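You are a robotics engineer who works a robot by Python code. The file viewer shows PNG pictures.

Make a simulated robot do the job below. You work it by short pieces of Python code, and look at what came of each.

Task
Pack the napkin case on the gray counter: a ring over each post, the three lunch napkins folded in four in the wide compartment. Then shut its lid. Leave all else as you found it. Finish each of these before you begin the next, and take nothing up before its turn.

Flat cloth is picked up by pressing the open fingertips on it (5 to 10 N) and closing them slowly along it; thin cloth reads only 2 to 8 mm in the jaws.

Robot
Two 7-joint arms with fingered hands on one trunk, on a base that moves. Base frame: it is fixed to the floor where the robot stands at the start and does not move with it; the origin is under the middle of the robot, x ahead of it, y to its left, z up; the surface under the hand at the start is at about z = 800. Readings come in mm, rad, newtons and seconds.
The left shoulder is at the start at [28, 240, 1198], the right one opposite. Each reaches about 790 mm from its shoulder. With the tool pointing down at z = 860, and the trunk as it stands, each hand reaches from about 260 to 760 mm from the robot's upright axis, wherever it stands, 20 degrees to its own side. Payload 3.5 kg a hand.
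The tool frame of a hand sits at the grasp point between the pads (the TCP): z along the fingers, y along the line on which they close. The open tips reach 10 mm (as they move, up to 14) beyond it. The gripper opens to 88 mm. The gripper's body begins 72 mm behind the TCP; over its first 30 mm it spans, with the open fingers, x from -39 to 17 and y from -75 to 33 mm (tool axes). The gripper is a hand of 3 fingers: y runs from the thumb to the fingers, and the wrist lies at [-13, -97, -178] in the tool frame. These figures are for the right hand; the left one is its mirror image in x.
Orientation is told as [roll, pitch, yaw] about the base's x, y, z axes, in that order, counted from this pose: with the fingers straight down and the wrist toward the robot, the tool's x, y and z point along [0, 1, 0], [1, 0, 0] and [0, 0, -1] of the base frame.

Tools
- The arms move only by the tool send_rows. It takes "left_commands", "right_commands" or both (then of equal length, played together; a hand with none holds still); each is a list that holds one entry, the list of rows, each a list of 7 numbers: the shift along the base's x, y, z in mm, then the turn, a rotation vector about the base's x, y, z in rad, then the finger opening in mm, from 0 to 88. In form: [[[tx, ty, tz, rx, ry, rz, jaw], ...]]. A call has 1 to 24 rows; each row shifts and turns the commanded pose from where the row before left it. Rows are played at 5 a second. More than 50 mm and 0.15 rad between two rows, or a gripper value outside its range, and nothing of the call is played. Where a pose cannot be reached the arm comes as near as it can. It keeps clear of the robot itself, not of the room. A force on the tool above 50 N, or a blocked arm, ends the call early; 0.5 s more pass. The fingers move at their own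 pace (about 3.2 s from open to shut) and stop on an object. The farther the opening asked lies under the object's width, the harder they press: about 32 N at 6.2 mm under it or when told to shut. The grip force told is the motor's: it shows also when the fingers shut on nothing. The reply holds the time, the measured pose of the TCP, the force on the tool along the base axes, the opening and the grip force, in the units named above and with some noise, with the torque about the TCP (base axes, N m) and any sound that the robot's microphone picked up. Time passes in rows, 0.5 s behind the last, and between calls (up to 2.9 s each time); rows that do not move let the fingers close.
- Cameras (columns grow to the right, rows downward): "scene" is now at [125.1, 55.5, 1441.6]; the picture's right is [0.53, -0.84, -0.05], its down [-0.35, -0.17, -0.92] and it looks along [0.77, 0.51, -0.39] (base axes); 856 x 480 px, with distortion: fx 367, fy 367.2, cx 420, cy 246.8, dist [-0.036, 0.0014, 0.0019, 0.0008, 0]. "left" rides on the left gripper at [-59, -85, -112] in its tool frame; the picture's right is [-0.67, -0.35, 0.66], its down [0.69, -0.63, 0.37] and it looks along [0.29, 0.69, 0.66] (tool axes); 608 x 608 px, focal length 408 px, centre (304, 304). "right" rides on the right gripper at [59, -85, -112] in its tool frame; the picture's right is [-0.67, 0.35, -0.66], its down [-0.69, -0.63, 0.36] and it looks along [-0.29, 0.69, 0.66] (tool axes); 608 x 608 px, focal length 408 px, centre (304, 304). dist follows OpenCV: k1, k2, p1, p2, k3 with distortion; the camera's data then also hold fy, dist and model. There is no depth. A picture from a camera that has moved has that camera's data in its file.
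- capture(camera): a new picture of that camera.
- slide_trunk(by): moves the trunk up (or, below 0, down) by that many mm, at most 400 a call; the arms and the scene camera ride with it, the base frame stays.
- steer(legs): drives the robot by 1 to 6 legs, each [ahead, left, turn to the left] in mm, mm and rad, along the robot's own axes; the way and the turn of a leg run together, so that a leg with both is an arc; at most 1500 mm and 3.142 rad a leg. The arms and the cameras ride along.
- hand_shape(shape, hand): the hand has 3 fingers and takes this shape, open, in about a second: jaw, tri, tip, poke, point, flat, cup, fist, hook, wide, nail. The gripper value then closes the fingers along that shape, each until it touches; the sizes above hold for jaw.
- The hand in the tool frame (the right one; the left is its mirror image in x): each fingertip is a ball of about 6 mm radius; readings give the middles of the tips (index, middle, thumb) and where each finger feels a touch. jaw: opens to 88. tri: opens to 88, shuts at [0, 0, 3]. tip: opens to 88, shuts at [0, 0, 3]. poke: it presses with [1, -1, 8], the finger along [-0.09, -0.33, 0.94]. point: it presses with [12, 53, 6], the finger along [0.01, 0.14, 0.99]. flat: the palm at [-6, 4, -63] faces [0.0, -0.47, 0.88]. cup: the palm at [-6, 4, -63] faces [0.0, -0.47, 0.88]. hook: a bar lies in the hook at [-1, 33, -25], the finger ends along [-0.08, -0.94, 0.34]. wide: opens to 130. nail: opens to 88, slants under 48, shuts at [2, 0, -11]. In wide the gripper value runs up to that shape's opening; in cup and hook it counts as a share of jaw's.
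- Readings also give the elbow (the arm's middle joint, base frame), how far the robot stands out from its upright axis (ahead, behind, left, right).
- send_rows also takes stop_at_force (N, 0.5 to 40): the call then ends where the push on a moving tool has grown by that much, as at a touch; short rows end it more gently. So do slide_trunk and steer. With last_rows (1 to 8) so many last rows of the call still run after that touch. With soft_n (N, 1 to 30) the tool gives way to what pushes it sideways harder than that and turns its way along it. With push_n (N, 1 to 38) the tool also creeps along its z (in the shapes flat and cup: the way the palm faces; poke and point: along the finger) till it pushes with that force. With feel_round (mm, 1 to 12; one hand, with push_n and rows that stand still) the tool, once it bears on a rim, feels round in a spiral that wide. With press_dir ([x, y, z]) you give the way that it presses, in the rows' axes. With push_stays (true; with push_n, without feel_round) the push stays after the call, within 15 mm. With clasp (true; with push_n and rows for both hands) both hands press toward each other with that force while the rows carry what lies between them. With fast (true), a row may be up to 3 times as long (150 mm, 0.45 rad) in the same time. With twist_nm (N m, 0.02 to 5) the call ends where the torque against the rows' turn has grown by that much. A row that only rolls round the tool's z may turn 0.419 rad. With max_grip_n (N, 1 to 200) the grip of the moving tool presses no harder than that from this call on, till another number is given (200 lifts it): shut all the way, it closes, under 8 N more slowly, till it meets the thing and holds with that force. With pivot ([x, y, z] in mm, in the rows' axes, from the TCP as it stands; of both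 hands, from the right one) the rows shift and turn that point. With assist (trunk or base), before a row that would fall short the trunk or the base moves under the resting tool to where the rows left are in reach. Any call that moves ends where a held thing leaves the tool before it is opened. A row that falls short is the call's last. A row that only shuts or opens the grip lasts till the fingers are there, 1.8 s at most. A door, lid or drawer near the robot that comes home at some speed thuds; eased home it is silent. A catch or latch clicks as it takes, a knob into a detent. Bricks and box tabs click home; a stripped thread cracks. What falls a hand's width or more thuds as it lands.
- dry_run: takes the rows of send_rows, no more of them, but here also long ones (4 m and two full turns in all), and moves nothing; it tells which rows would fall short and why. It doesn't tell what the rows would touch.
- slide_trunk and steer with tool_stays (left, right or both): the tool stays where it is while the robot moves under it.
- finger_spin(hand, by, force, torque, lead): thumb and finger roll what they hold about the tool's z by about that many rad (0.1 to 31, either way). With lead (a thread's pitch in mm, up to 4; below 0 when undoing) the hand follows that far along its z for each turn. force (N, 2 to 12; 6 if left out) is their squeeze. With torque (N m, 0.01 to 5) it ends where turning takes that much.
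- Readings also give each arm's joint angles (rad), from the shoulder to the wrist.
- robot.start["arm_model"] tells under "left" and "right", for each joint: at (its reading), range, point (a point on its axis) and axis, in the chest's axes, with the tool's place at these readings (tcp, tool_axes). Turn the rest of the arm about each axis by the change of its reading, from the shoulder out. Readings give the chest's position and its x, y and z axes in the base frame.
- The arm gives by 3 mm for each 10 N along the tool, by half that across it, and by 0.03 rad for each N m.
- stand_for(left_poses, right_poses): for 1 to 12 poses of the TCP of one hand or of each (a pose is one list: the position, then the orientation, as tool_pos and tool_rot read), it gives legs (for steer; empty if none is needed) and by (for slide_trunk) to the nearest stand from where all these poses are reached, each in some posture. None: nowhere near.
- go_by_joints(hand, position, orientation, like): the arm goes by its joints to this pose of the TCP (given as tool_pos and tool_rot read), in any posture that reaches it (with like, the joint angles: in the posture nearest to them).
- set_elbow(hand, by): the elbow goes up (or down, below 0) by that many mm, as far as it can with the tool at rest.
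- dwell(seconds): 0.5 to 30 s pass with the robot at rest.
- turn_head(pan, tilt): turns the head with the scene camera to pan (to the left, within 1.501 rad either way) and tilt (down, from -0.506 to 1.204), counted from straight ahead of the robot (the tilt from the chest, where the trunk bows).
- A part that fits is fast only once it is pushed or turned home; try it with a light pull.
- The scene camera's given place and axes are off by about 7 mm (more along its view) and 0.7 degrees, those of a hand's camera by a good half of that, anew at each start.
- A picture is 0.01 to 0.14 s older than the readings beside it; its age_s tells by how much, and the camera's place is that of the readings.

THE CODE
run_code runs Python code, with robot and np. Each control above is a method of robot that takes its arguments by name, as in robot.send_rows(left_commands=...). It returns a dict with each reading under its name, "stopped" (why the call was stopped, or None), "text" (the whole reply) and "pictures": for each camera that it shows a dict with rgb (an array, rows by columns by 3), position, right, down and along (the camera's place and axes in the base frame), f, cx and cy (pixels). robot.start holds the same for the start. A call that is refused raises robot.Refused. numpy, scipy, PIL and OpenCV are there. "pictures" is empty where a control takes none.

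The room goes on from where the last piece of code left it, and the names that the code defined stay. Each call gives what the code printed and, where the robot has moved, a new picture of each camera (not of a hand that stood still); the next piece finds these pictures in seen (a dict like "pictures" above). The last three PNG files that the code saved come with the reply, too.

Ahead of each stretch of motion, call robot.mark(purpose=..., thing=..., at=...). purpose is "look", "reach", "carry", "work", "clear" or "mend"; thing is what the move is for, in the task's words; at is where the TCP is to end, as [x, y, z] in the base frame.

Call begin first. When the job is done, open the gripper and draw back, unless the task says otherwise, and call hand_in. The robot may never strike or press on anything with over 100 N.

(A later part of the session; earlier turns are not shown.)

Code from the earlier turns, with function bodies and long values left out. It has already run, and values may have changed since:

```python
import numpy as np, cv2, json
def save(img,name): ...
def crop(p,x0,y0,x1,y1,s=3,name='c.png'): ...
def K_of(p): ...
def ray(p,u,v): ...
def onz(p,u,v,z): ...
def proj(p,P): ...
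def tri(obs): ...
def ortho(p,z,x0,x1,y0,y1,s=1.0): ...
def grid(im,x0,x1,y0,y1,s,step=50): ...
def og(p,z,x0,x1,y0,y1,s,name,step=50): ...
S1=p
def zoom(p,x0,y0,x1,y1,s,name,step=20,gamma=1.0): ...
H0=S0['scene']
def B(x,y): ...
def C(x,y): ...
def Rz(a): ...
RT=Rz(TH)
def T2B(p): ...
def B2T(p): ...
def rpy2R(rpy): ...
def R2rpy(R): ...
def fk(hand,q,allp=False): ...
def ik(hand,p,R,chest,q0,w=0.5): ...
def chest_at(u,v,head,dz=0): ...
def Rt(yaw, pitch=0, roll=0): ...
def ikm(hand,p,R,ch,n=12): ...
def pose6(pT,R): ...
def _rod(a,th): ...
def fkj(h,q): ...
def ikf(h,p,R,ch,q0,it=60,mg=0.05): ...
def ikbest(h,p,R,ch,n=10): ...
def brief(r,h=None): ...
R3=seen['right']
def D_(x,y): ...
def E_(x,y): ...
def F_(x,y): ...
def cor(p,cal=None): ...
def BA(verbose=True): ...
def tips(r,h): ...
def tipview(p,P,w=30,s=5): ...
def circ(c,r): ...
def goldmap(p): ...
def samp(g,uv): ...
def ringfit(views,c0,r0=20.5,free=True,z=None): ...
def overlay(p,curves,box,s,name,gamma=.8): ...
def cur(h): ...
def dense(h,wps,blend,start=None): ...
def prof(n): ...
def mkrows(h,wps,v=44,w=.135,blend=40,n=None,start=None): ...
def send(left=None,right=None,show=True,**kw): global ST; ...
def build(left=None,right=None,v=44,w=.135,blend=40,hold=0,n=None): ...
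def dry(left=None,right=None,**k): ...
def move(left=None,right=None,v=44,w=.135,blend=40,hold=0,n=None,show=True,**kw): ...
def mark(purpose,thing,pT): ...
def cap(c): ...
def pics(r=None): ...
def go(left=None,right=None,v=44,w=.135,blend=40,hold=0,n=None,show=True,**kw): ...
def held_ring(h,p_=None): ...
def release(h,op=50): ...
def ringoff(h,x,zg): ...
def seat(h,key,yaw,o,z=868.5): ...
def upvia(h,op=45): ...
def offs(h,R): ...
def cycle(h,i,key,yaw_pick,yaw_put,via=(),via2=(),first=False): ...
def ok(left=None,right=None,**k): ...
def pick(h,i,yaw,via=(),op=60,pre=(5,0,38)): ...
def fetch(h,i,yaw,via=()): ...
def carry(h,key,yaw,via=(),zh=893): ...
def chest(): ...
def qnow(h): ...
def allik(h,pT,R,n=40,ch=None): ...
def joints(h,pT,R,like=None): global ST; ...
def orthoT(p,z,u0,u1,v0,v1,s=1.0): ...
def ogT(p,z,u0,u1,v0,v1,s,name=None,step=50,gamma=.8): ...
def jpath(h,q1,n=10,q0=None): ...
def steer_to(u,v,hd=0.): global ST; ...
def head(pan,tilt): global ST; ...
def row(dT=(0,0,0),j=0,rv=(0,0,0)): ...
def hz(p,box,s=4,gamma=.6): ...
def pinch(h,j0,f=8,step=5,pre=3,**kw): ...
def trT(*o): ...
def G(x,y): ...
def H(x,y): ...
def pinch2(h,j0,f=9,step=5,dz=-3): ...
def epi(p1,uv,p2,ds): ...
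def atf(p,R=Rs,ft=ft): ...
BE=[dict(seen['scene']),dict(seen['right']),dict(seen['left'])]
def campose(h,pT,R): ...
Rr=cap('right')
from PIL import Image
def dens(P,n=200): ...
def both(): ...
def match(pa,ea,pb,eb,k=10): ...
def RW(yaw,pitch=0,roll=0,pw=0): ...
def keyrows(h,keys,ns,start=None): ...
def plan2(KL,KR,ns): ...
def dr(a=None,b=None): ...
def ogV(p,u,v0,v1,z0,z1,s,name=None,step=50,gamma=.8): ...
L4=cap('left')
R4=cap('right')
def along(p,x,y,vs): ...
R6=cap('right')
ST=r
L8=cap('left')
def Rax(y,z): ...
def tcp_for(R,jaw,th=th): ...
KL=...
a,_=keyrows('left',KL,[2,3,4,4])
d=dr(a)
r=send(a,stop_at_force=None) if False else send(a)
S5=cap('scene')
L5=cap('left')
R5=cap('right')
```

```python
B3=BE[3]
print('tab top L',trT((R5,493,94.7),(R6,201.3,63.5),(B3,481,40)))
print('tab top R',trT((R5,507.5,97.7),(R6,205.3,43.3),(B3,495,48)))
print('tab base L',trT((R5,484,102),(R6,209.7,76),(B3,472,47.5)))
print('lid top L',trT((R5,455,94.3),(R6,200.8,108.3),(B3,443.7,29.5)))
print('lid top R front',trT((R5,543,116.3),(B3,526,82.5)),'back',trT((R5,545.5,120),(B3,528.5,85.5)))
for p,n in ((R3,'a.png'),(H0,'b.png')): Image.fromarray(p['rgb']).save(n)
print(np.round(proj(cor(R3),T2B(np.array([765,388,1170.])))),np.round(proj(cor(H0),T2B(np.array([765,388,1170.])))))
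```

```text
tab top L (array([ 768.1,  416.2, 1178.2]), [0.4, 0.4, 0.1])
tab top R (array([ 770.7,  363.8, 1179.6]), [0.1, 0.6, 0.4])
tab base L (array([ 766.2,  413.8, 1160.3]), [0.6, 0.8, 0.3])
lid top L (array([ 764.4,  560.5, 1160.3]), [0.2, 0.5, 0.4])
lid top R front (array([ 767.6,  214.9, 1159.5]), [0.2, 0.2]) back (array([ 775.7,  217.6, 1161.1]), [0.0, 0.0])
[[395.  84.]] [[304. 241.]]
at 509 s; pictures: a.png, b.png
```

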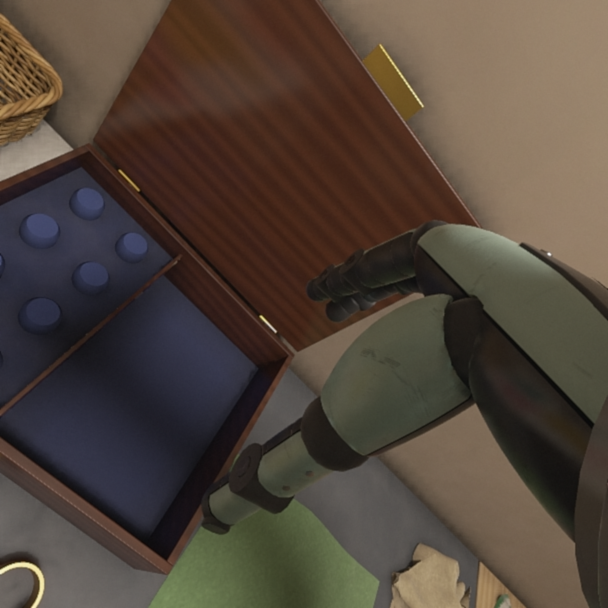

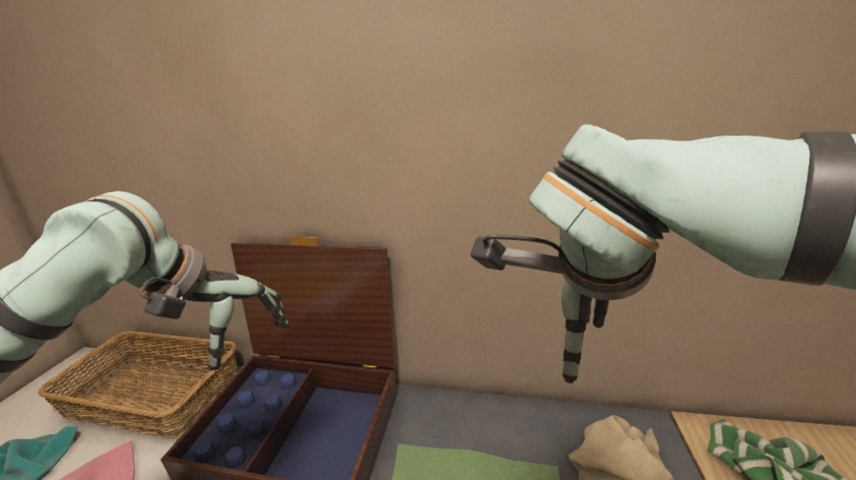

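```python
def wallpatch(p,u,v0,v1,z0,z1,s=1):
    vs=v1-(np.arange(int((v1-v0)*s))+.5)/s; zs=z1-(np.arange(int((z1-z0)*s))+.5)/s
    V,Z=np.meshgrid(vs,zs);P=np.c_[np.full(V.size,u),V.ravel(),Z.ravel()]
    q=np.array(proj(cor(p),P@RT.T)).reshape(-1,2).astype(np.float32)
    g=np.log(p['rgb'].astype(np.float32).mean(2)+1)
    im=cv2.remap(g,q[:,0].reshape(V.shape),q[:,1].reshape(V.shape),cv2.INTER_LINEAR,borderValue=np.nan)
    return im
def bp(im): return cv2.GaussianBlur(im,(0,0),2)-cv2.GaussianBlur(im,(0,0),8)
views={'R5':R5,'B3':B3,'R6':R6,'S5':S5,'R3':R3,'H0':H0,'S1':S1,'R4':R4,'L4':L4,'L8':L8,'Rr':Rr}
box=(-40,150,960,1120)
import itertools
P0={k:wallpatch(p,785,*box) for k,p in views.items()}
good=[k for k,im in P0.items() if np.isfinite(im).all() and bp(im).std()<0.012]
print({k:(round(float(np.nanstd(bp(im))),4)) for k,im in P0.items()},good)
us=np.arange(765,830,2.)
C={k:[bp(wallpatch(views[k],u,*box))[12:-12,12:-12] for u in us] for k in good}
for a_,b_ in itertools.combinations(good,2):
    c=[np.corrcoef(x.ravel(),y.ravel())[0,1] for x,y in zip(C[a_],C[b_])]
    if np.isfinite(c).all(): print(a_,b_,us[int(np.argmax(c))],round(max(c),2),round(np.median(c),2))
```

```text
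{'R5': 0.0797, 'B3': 0.0488, 'R6': 0.0072, 'S5': 0.0057, 'R3': 0.1432, 'H0': 0.0442, 'S1': 0.006, 'R4': 0.0031, 'L4': 0.0031, 'L8': 0.0022, 'Rr': 0.047} ['S1', 'L8']
S1 L8 793.0 0.19 0.03
at 509 s; pictures: none, as the robot has not moved
```

```python
allv={k:v for k,v in globals().items() if isinstance(v,dict) and 'rgb' in v and 'cam' in v}
allv.update({f'BE{i}':b for i,b in enumerate(BE)})
def prep(p):
    rgb=p['rgb'].astype(np.float32);g=np.log(rgb.mean(2)+1)
    sm=cv2.GaussianBlur(rgb,(0,0),2);rr=sm[...,0]/sm[...,1];bb=sm[...,2]/sm[...,1]
    e=np.abs(cv2.GaussianBlur(g,(0,0),1.5)-cv2.GaussianBlur(g,(0,0),5))
    m=(rr>1.05)&(rr<1.3)&(bb>.72)&(bb<.93)&(e<.015)&(g>4.3)
    m=cv2.erode(m.astype(np.uint8),np.ones((17,17),np.uint8))
    return g,m.astype(np.float32)
V_,Z_=np.meshgrid(np.arange(650,-450,-2.),np.arange(1350,900,-2.))
def wp(p,gm,u):
    P=np.c_[np.full(V_.size,u),V_.ravel(),Z_.ravel()]@RT.T;c=cor(p)
    front=((P-c['position'])@np.array(c['along'])>50).reshape(V_.shape)
    q=np.array(proj(c,P)).reshape(-1,2).astype(np.float32);x,y=q[:,0].reshape(V_.shape),q[:,1].reshape(V_.shape)
    im=cv2.remap(cv2.GaussianBlur(gm[0],(0,0),.8),x,y,cv2.INTER_LINEAR);m=(cv2.remap(gm[1],x,y,cv2.INTER_NEAREST)>0)&front
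    m=cv2.erode(m.astype(np.uint8),np.ones((9,9),np.uint8))>0
    return cv2.GaussianBlur(im,(0,0),1)-cv2.GaussianBlur(im,(0,0),3.5),m
seenpos=[];sel={}
for k,p in allv.items():
    pos=B2T(p['position'])
    if any(np.linalg.norm(pos-q)<15 for q in seenpos): continue
    gm=prep(p);im,m=wp(p,gm,785)
    if m.sum()>4000 and pos[0]>300: sel[k]=(p,gm);seenpos.append(pos)
print(list(sel))
us=np.arange(769,815,3.)
Wd={k:[wp(p,gm,u) for u in us] for k,(p,gm) in list(sel.items())[:16]}
res=[]
for a_,b_ in itertools.combinations(Wd,2):
    base=np.linalg.norm(B2T(sel[a_][0]['position'])-B2T(sel[b_][0]['position']))
    if base<200: continue
    c=[]
    for (x,mx),(y,my) in zip(Wd[a_],Wd[b_]):
        m=mx&my
        c.append(np.corrcoef(np.clip(x[m],-.01,.01),np.clip(y[m],-.01,.01))[0,1] if m.sum()>2500 else np.nan)
    if np.isfinite(c).all(): res.append((round(max(c)-np.median(c),2),a_,b_,int(base),us[int(np.argmax(c))],round(max(c),2)))
for x in sorted(res,reverse=True)[:14]: print(x)
```

```text
['L0', 'R0', 'L3', 'R3', 'L4', 'R4', 'R5', 'R6', 'cp', 'L_a', 'Rp2', 'R2', 'Rr', 'L8', 'R8', 'L9', 'BE1', 'BE2']
(np.float64(0.47), 'R2', 'R8', 231, np.float64(790.0), np.float64(0.46))
(np.float64(0.36), 'L0', 'R4', 375, np.float64(793.0), np.float64(0.44))
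(np.float64(0.36), 'L0', 'R2', 376, np.float64(790.0), np.float64(0.49))
(np.float64(0.35), 'R4', 'R6', 334, np.float64(787.0), np.float64(0.34))
(np.float64(0.34), 'L_a', 'R8', 425, np.float64(793.0), np.float64(0.41))
(np.float64(0.33), 'L4', 'R6', 425, np.float64(790.0), np.float64(0.32))
(np.float64(0.33), 'L0', 'R6', 561, np.float64(790.0), np.float64(0.31))
(np.float64(0.32), 'R0', 'L_a', 384, np.float64(793.0), np.float64(0.35))
(np.float64(0.3), 'R2', 'Rr', 394, np.float64(790.0), np.float64(0.3))
(np.float64(0.26), 'L_a', 'R2', 411, np.float64(793.0), np.float64(0.25))
(np.float64(0.26), 'L0', 'R0', 290, np.float64(793.0), np.float64(0.33))
(np.float64(0.24), 'R6', 'L8', 371, np.float64(787.0), np.float64(0.19))
(np.float64(0.24), 'R4', 'R8', 241, np.float64(790.0), np.float64(0.3))
(np.float64(0.24), 'R0', 'L8', 320, np.float64(790.0), np.float64(0.33))
at 509 s; pictures: none, as the robot has not moved
```

```python
def ogS(p,v,u0,u1,z0,z1,s,name=None,step=20,gamma=.7):
    us_=u0+(np.arange(int((u1-u0)*s))+.5)/s; zs=z1-(np.arange(int((z1-z0)*s))+.5)/s
    U,Z=np.meshgrid(us_,zs);P=np.c_[U.ravel(),np.full(U.size,v),Z.ravel()]
    q=np.array(proj(cor(p),P@RT.T)).reshape(-1,2).astype(np.float32)
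    im=cv2.remap(p['rgb'],q[:,0].reshape(U.shape),q[:,1].reshape(U.shape),cv2.INTER_CUBIC)
    im=np.ascontiguousarray((255*(im/255.)**gamma).astype(np.uint8));ov=im.copy()
    for u in range(int(np.ceil(u0/step))*step,int(u1),step):
        x=int((u-u0)*s);cv2.line(ov,(x,0),(x,im.shape[0]),(255,255,255),1)
    for z in range(int(np.ceil(z0/step))*step,int(z1),step):
        y=int((z1-z)*s);cv2.line(ov,(0,y),(im.shape[1],y),(255,255,255),1)
    im=cv2.addWeighted(ov,.25,im,.75,0)
    for u in range(int(np.ceil(u0/step))*step,int(u1),step): cv2.putText(im,str(u),(int((u-u0)*s)+2,12),0,.4,(255,255,0),1)
    for z in range(int(np.ceil(z0/step))*step,int(z1),step): cv2.putText(im,str(z),(2,int((z1-z)*s)-2),0,.4,(255,255,0),1)
    if name: save(im,name)
    return im
ogS(R5,322,540,720,950,1120,5,'a.png');print([B2T(t).round(1) for t in tips(ST,'left')],cur('left')[0])
```

```text
[array([645.7, 319.8, 971.4]), array([645.5, 333.2, 972.5]), array([602.7, 324.9, 972.6])] [624.7368469  324.87778028 975.8       ]
at 509 s; pictures: a.png
```

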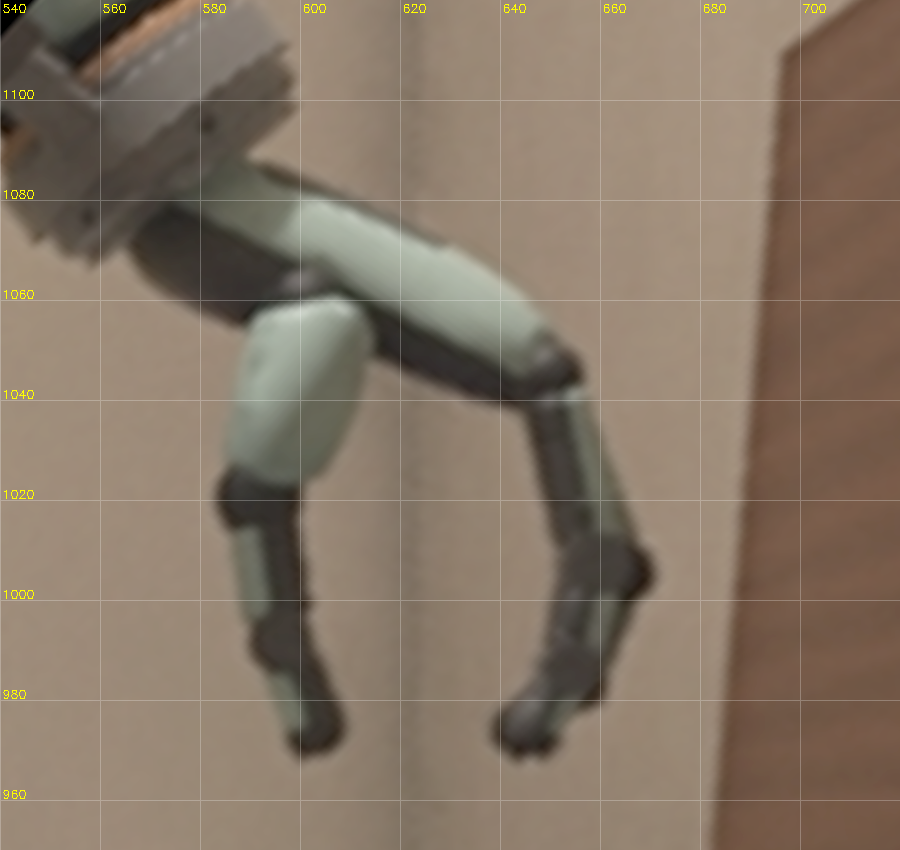

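```python
HU,HZ=740.,879.4
def lidpose(thd,yaw=0.):
    th=np.radians(thd);p=np.interp(thd,[-6,15,50,90],[.8,.8,.9,1.1]);q=p-th
    D=max(25.3,22.5/np.cos(q));jaw=D-12.3
    rM=(294-D/2*np.sin(q)) if q>0 else (294.5+D/2*np.sin(q))
    nM=np.interp(thd,[-6,10,40,90],[2.5,1.5,1.5,1.0])
    u=HU-rM*np.sin(th)-nM*np.cos(th);z=HZ+rM*np.cos(th)-nM*np.sin(th)
    u-=2.7*np.sin(p);z+=2.7*np.cos(p)
    return (np.array([u,388.,z]),Rt(yaw,p),float(jaw))
for t in (-5.9,0,10,30,60,85,90): x=lidpose(t);print(t,x[0].round(1),round(x[2],1))
App=[((640,365,1125),Rt(0,.5),29),((715,388,1190),Rt(0,.8),29),((760,388,1188),Rt(0,.8),29)]
Arc=[((762.5,388,1160),Rt(0,.8),29)]+[lidpose(t) for t in (0,10,20,30,40,50,60,70,80,90)]+[((405,388,880),Rt(0,1.1),24)]
a,_=keyrows('left',App+Arc,[4,3,1]+[1]*12);print(dr(a))
```

```text
-5.9 [ 764.3  388.  1159.8] 24.0
0 [ 735.9  388.  1163.7] 20.0
10 [ 686.9  388.  1162.6] 15.5
30 [ 591.7  388.  1131.6] 13.0
60 [ 483.2  388.  1026.5] 13.0
85 [449.2 388.  904.9] 13.0
90 [448.8 388.  879.6] 13.0
OK
at 509 s; pictures: scene
```

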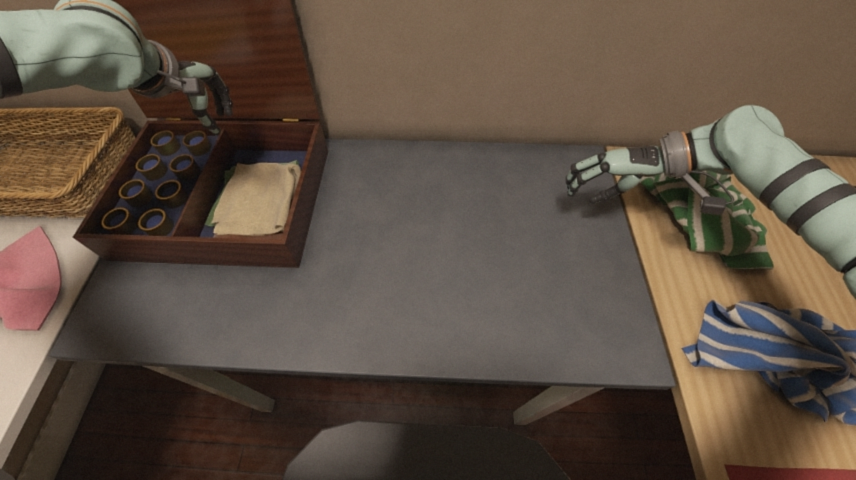

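```python
App=[((640,365,1120),Rt(0,.5),29),((712,388,1190),Rt(0,.8),29),((758,388,1187),Rt(0,.8),29)]
a,_=keyrows('left',App,[6,4,4])
mark('reach','lid of the napkin case',(762.5,388,1160))
r=send(a+[row(j=29)],max_grip_n=8);print(r['stopped'])
R5=cap('right');ogS(R5,385,660,820,1100,1260,6,'a.png',10);print([B2T(t).round(1) for t in tips(r,'left')])
```

```text
left T [ 758.   388.9 1187.2] rpyT [ 0.005 -0.796 -0.009] F [-2.2  0.1 -0.7] gap 28.5 grip 0.1 q [1.705, 1.407, -1.545, 1.347, 0.661, -0.326, 1.375]
left joints allow a turn about the tool's z of: [1.222, -2.094]
None
[array([ 775.8,  383.5, 1199. ]), array([ 775. ,  396.9, 1199.7]), array([ 744.7,  389.1, 1169.2])]
at 512 s; pictures: scene, left, a.png
```

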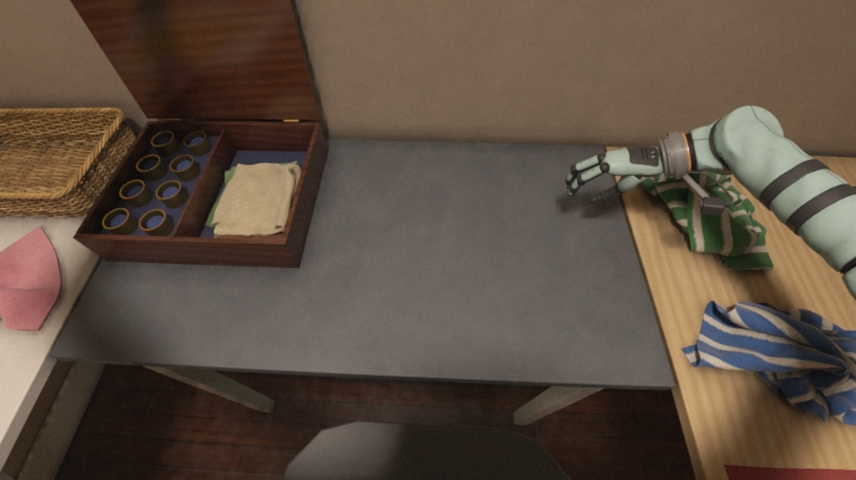

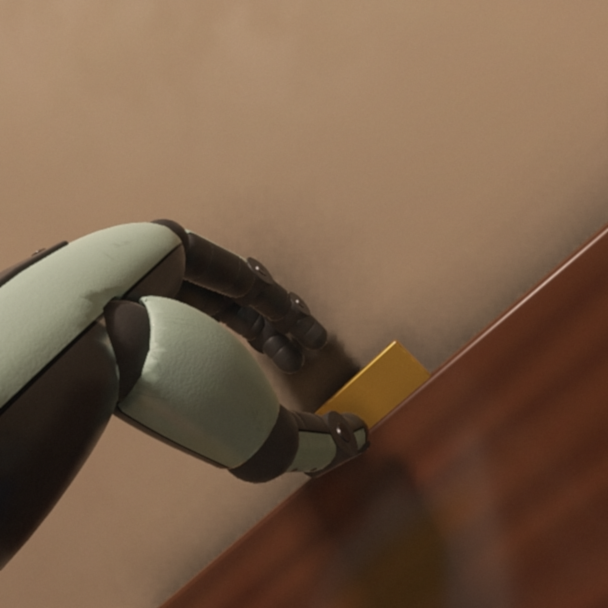

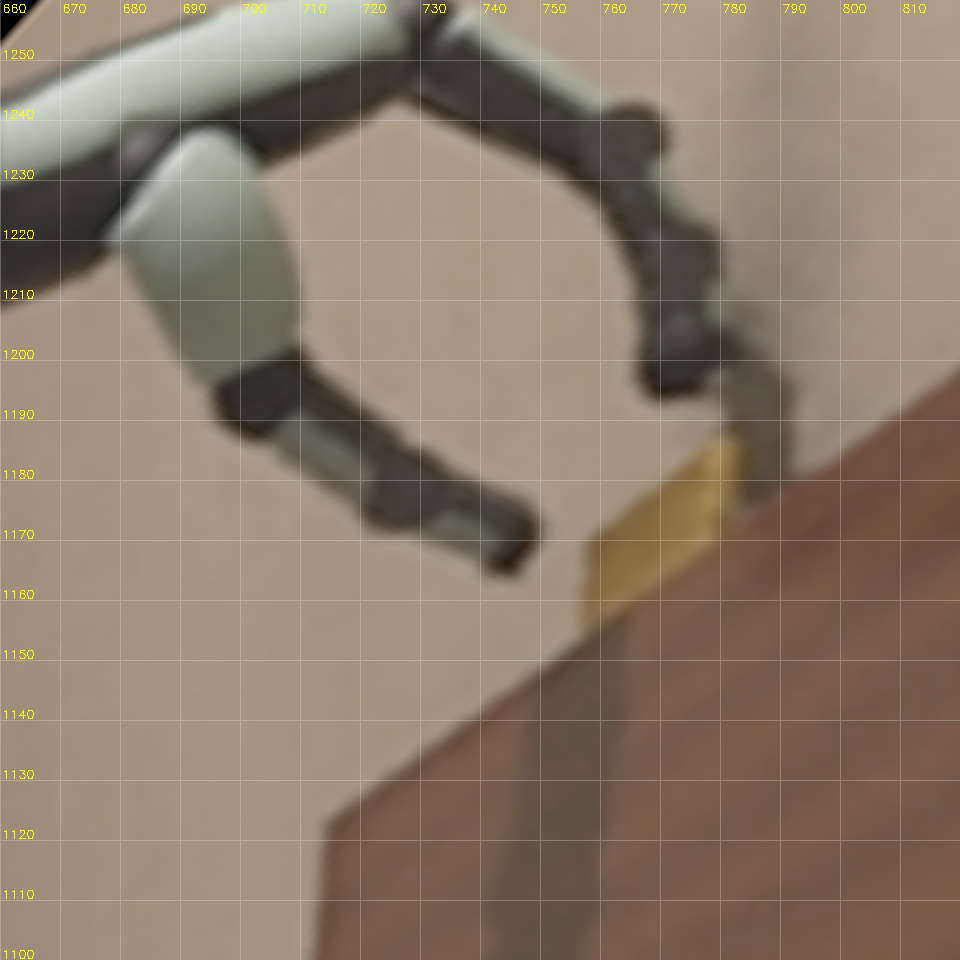

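```python
L5=cap('left')
print(trT((L5,395.5,341),(R5,507.5,97.7)))
KL=[((764.5,388,1180),Rt(0,.8),29),((764,388,1160),Rt(0,.8),29)]
a,_=keyrows('left',KL,[2,5])
r=send(a,stop_at_force=7);print(r['stopped'],[l for l in r['text'].split('\n') if 'touch' in l or 'sound' in l])
R5=cap('right');ogS(R5,385,680,820,1100,1240,6,'a.png',10);print([B2T(t).round(1) for t in tips(r,'left')])
```

```text
(array([ 768.7,  359.6, 1177.3]), [1.4, 0.4])
left T [ 764.6  387.6 1159.1] rpyT [-0.007 -0.805  0.009] F [-2.1 -0.9 -0.2] gap 28.5 grip 0.1 q [1.559, 1.374, -1.407, 1.339, 0.511, -0.349, 1.478]
left joints allow a turn about the tool's z of: [1.222, -2.269]
None []
[array([ 782.3,  382.5, 1171.1]), array([ 781.4,  395.9, 1171.7]), array([ 751.5,  387.5, 1141. ])]
at 514 s; pictures: scene, left, a.png
```

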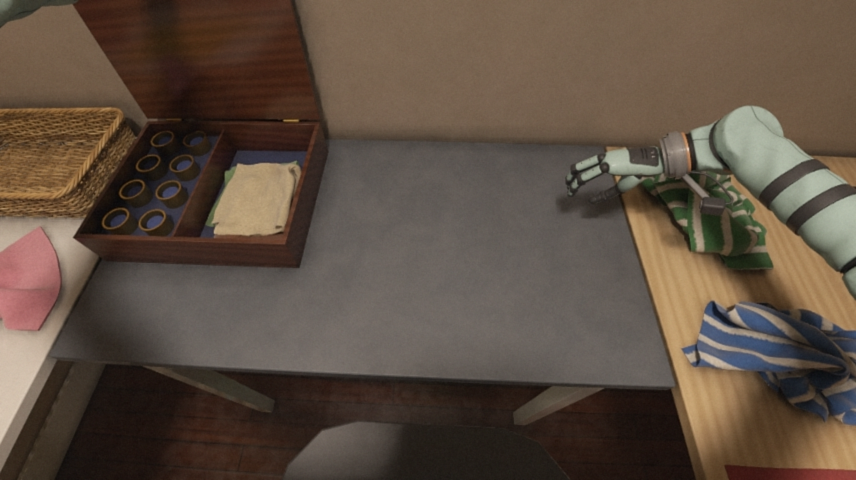

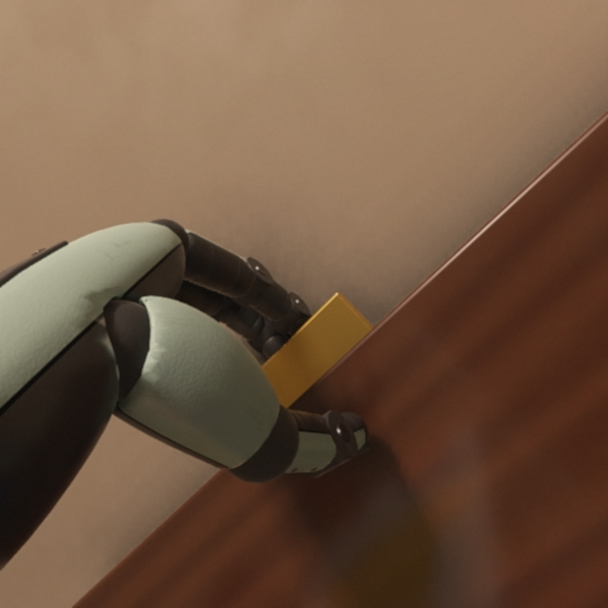

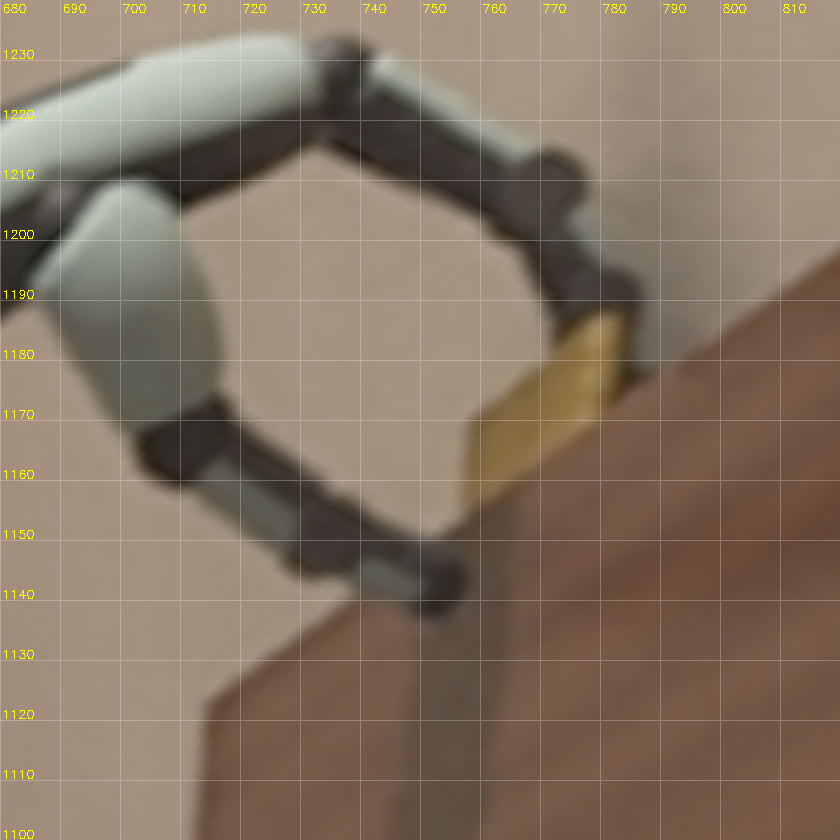

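```python
def arcrows(ths):
    keys=[lidpose(t) for t in ths]
    rows,_=keyrows('left',keys,[1]*len(keys));return rows
mark('work','lid of the napkin case',lidpose(90)[0])
a=arcrows([-4.8,-3,-1,1,3.5,6.5,10,14,18,22.5,27,31.5,36,40])
print(dr(a))
r=send(a);print(r['stopped'],[l for l in r['text'].split('\n') if 'touch' in l or 'sound' in l.lower()])
R5=cap('right');ogS(R5,385,470,650,1020,1200,5,'a.png',10);print([B2T(t).round(1) for t in tips(r,'left')])
```

```text
OK
STOPPED: stopped in row 12 (left hand): the held thing left the tool; the commanded pose is now the measured one
left T [ 588.9  388.4 1131. ] rpyT [ 0.012 -0.843 -0.012] F [-1.5 -1.6 -1.4] gap 13.7 grip 0.1 q [1.173, 1.915, -1.204, 2.115, 0.0, -0.604, 2.169]
left joints allow a turn about the tool's z of: [0.349, -1.222] | stopped in row 12 (left hand): the held thing left the tool; the commanded pose is now the measured one
left_touch: [-, -, [0.4, -10.6, 4.1]]
stopped in row 12 (left hand): the held thing left the tool; the commanded pose is now the measured one ['left_touch: [-, -, [0.4, -10.6, 4.1]]']
[array([ 599.8,  383. , 1138.7]), array([ 599.1,  397.5, 1138.2]), array([ 580.7,  388.4, 1116.7])]
at 516 s; pictures: scene, left, a.png
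```

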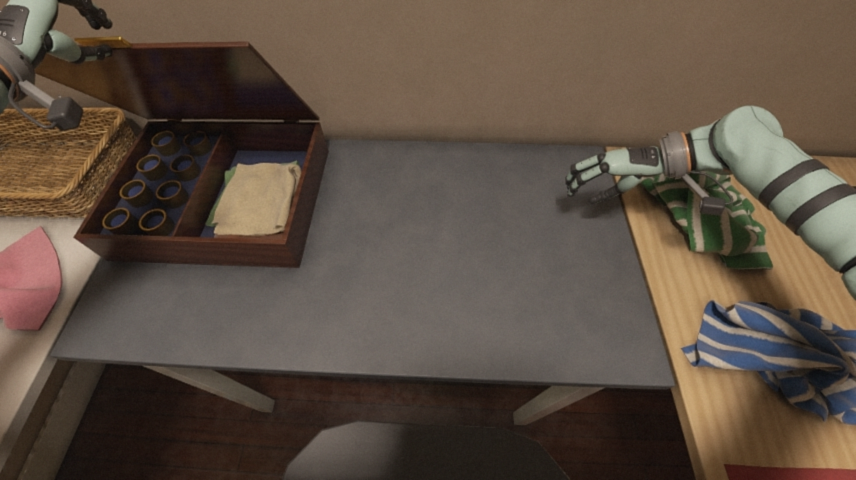

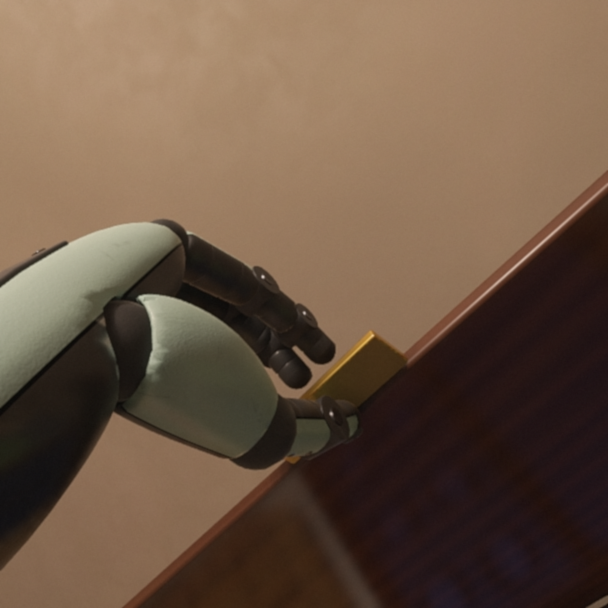

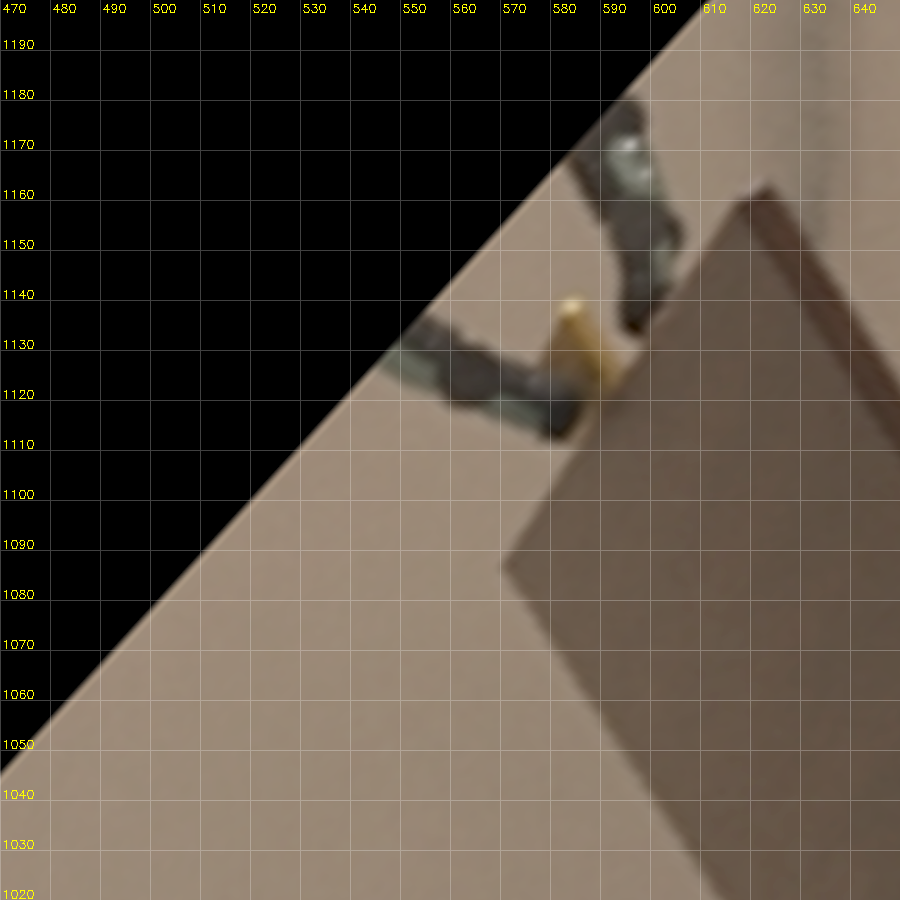

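```python
a=arcrows([34,38,42.5,47,52,57,62,67,71.5,75.5,79,82,84.2,85.8,87,88,88.8,89.5,90.2])
d=dr(a);print(d)
if d=='OK': r=send(a);print(r['stopped'],[l for l in r['text'].split('\n') if 'touch' in l or 'sound' in l.lower()])
print([B2T(t).round(1) for t in tips(r,'left')])
R5=cap('right');Image.fromarray(R5['rgb']).save('r.png')
```

```text
OK
left T [448.7 388.1 879.4] rpyT [ 0.007 -1.099 -0.005] F [-2.2 -3.4  3.4] gap 12.6 grip 0.0 q [0.077, 1.464, -0.976, 1.991, -0.995, -1.47, 3.005]
left joints allow a turn about the tool's z of: [2.094, -2.793]
left_touch: [[-6.5, 9.7, 6.8], [10.0, 11.0, 7.5], -]
None ['left_touch: [[-6.5, 9.7, 6.8], [10.0, 11.0, 7.5], -]']
[array([459. , 383.1, 889.6]), array([458.7, 396.9, 890.6]), array([445.7, 388. , 867. ])]
at 521 s; pictures: scene, left, r.png
```

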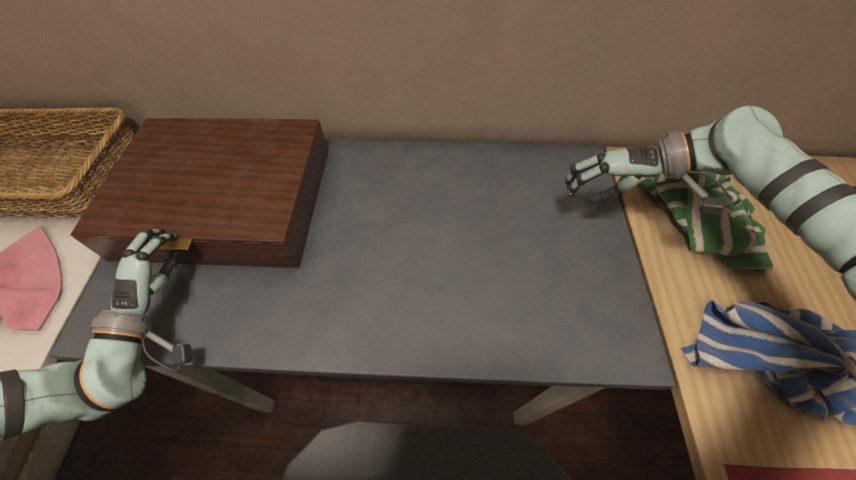

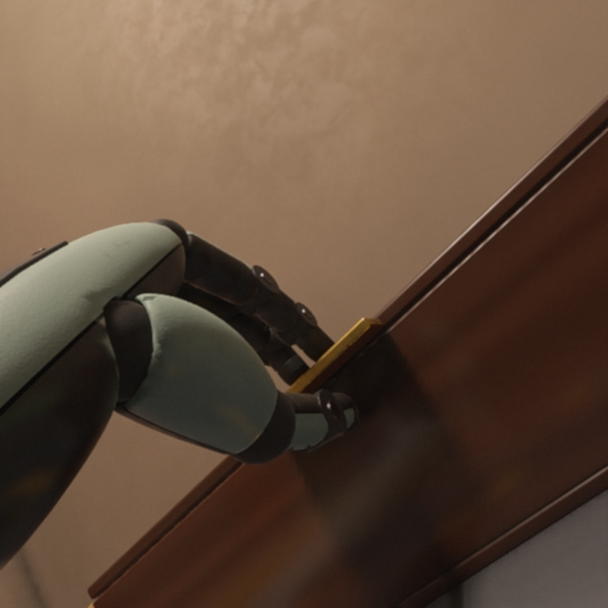

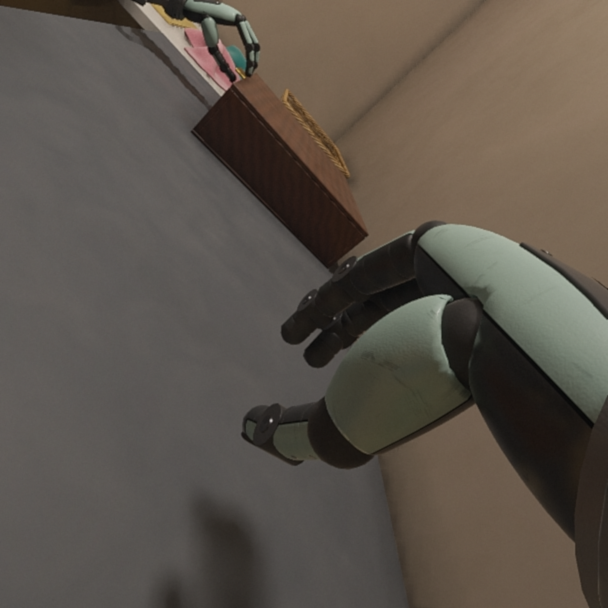

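```python
for KL in ([((446,388,880),Rt(0,1.1),34),((412,388,884),Rt(0,1.05),44),((395,388,945),Rt(0,.8),60)],
           [((446,388,880),Rt(0,1.1),34),((415,392,884),Rt(0,1.0),44),((415,400,950),Rt(0,.6),60)],
           [((446,388,880),Rt(0,1.1),34),((418,400,884),Rt(-.1,.95),44),((425,430,955),Rt(-.3,.5),60)]):
    a,_=keyrows('left',KL,[3,3,5]);d=dr(a);print(d)
    if d=='OK':break
mark('clear','lid of the napkin case',KL[-1][0])
if d=='OK': r=send(a+[row(j=60)]);print(r['stopped'],[l for l in r['text'].split('\n') if 'touch' in l or 'sound' in l.lower()])
S5=cap('scene');R5=cap('right');zoom(S5,60,105,345,285,4,'a.png',20,.7);zoom(R5,180,60,380,280,4,'b.png',20,.6)
```

```text
OK
left T [394.8 387.  944.4] rpyT [-0.009 -0.798  0.   ] F [-2.7 -0.3 -0.7] gap 60.3 grip 0.1 q [-0.785, 1.1, 0.276, 2.374, -0.771, -0.452, 2.058]
left joints allow a turn about the tool's z of: [4.189, -0.524]
None []
at 525 s; pictures: scene, left, a.png, b.png
```

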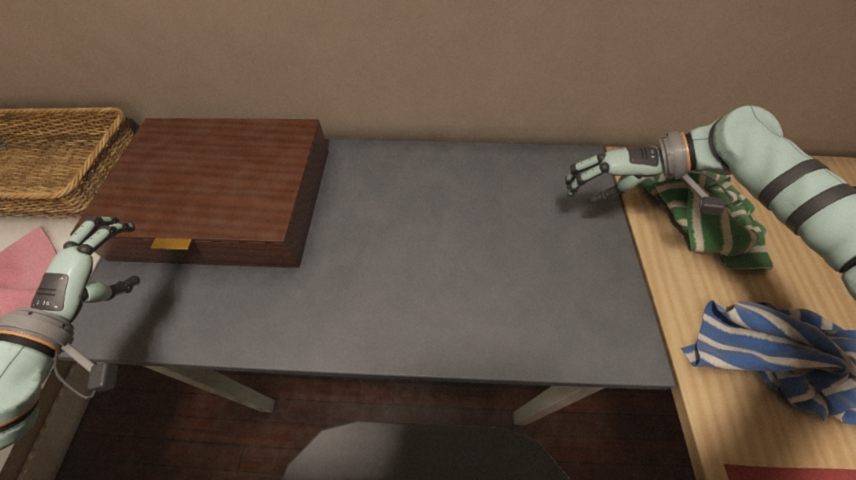

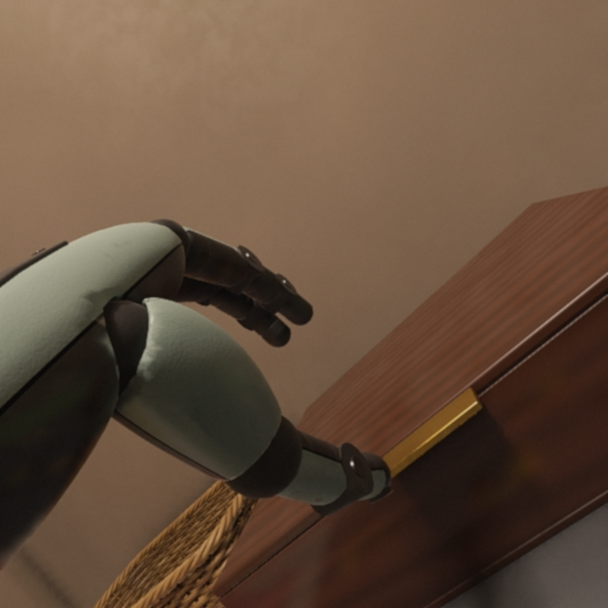

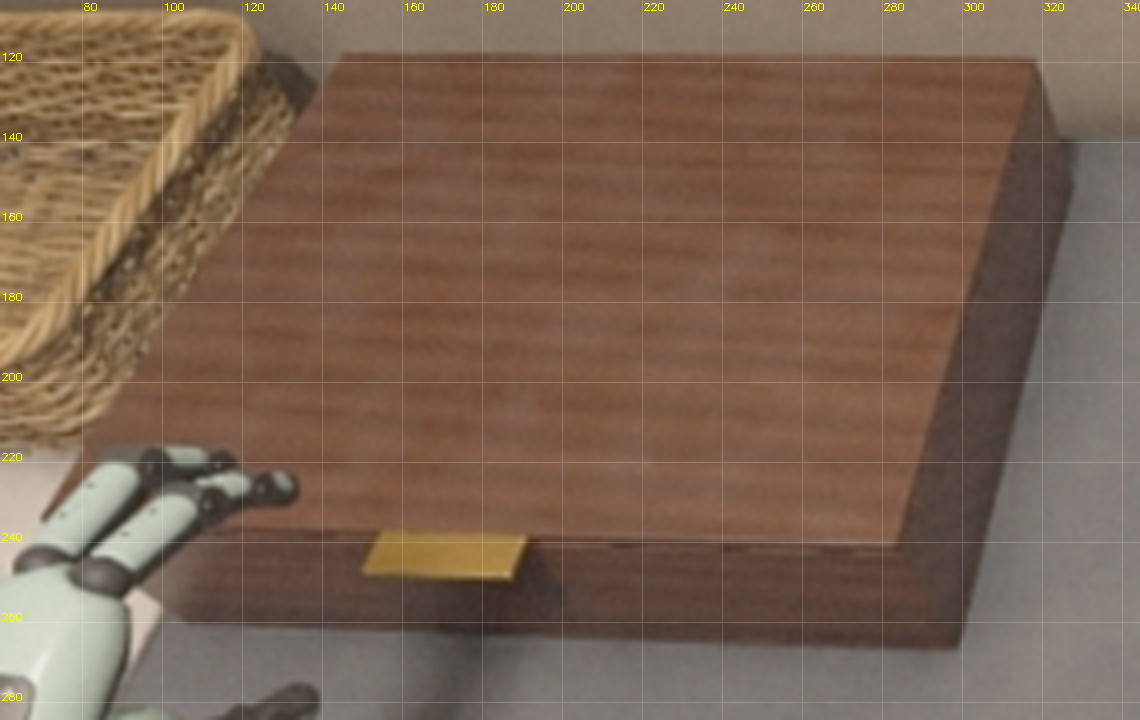

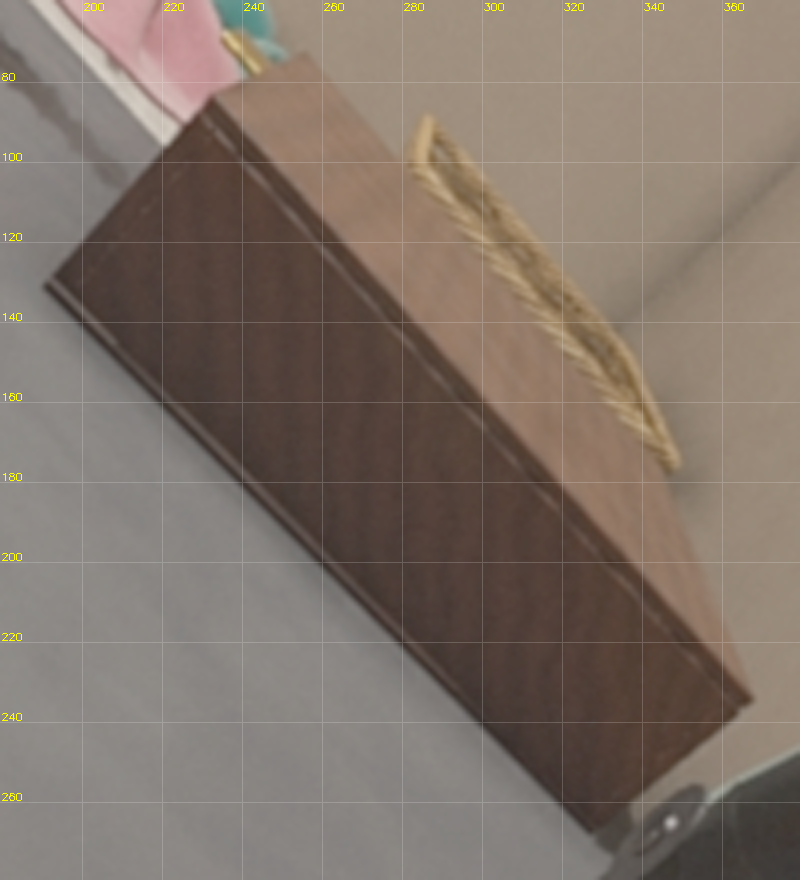

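Request:
hand_in()

```text
Handed in.
```

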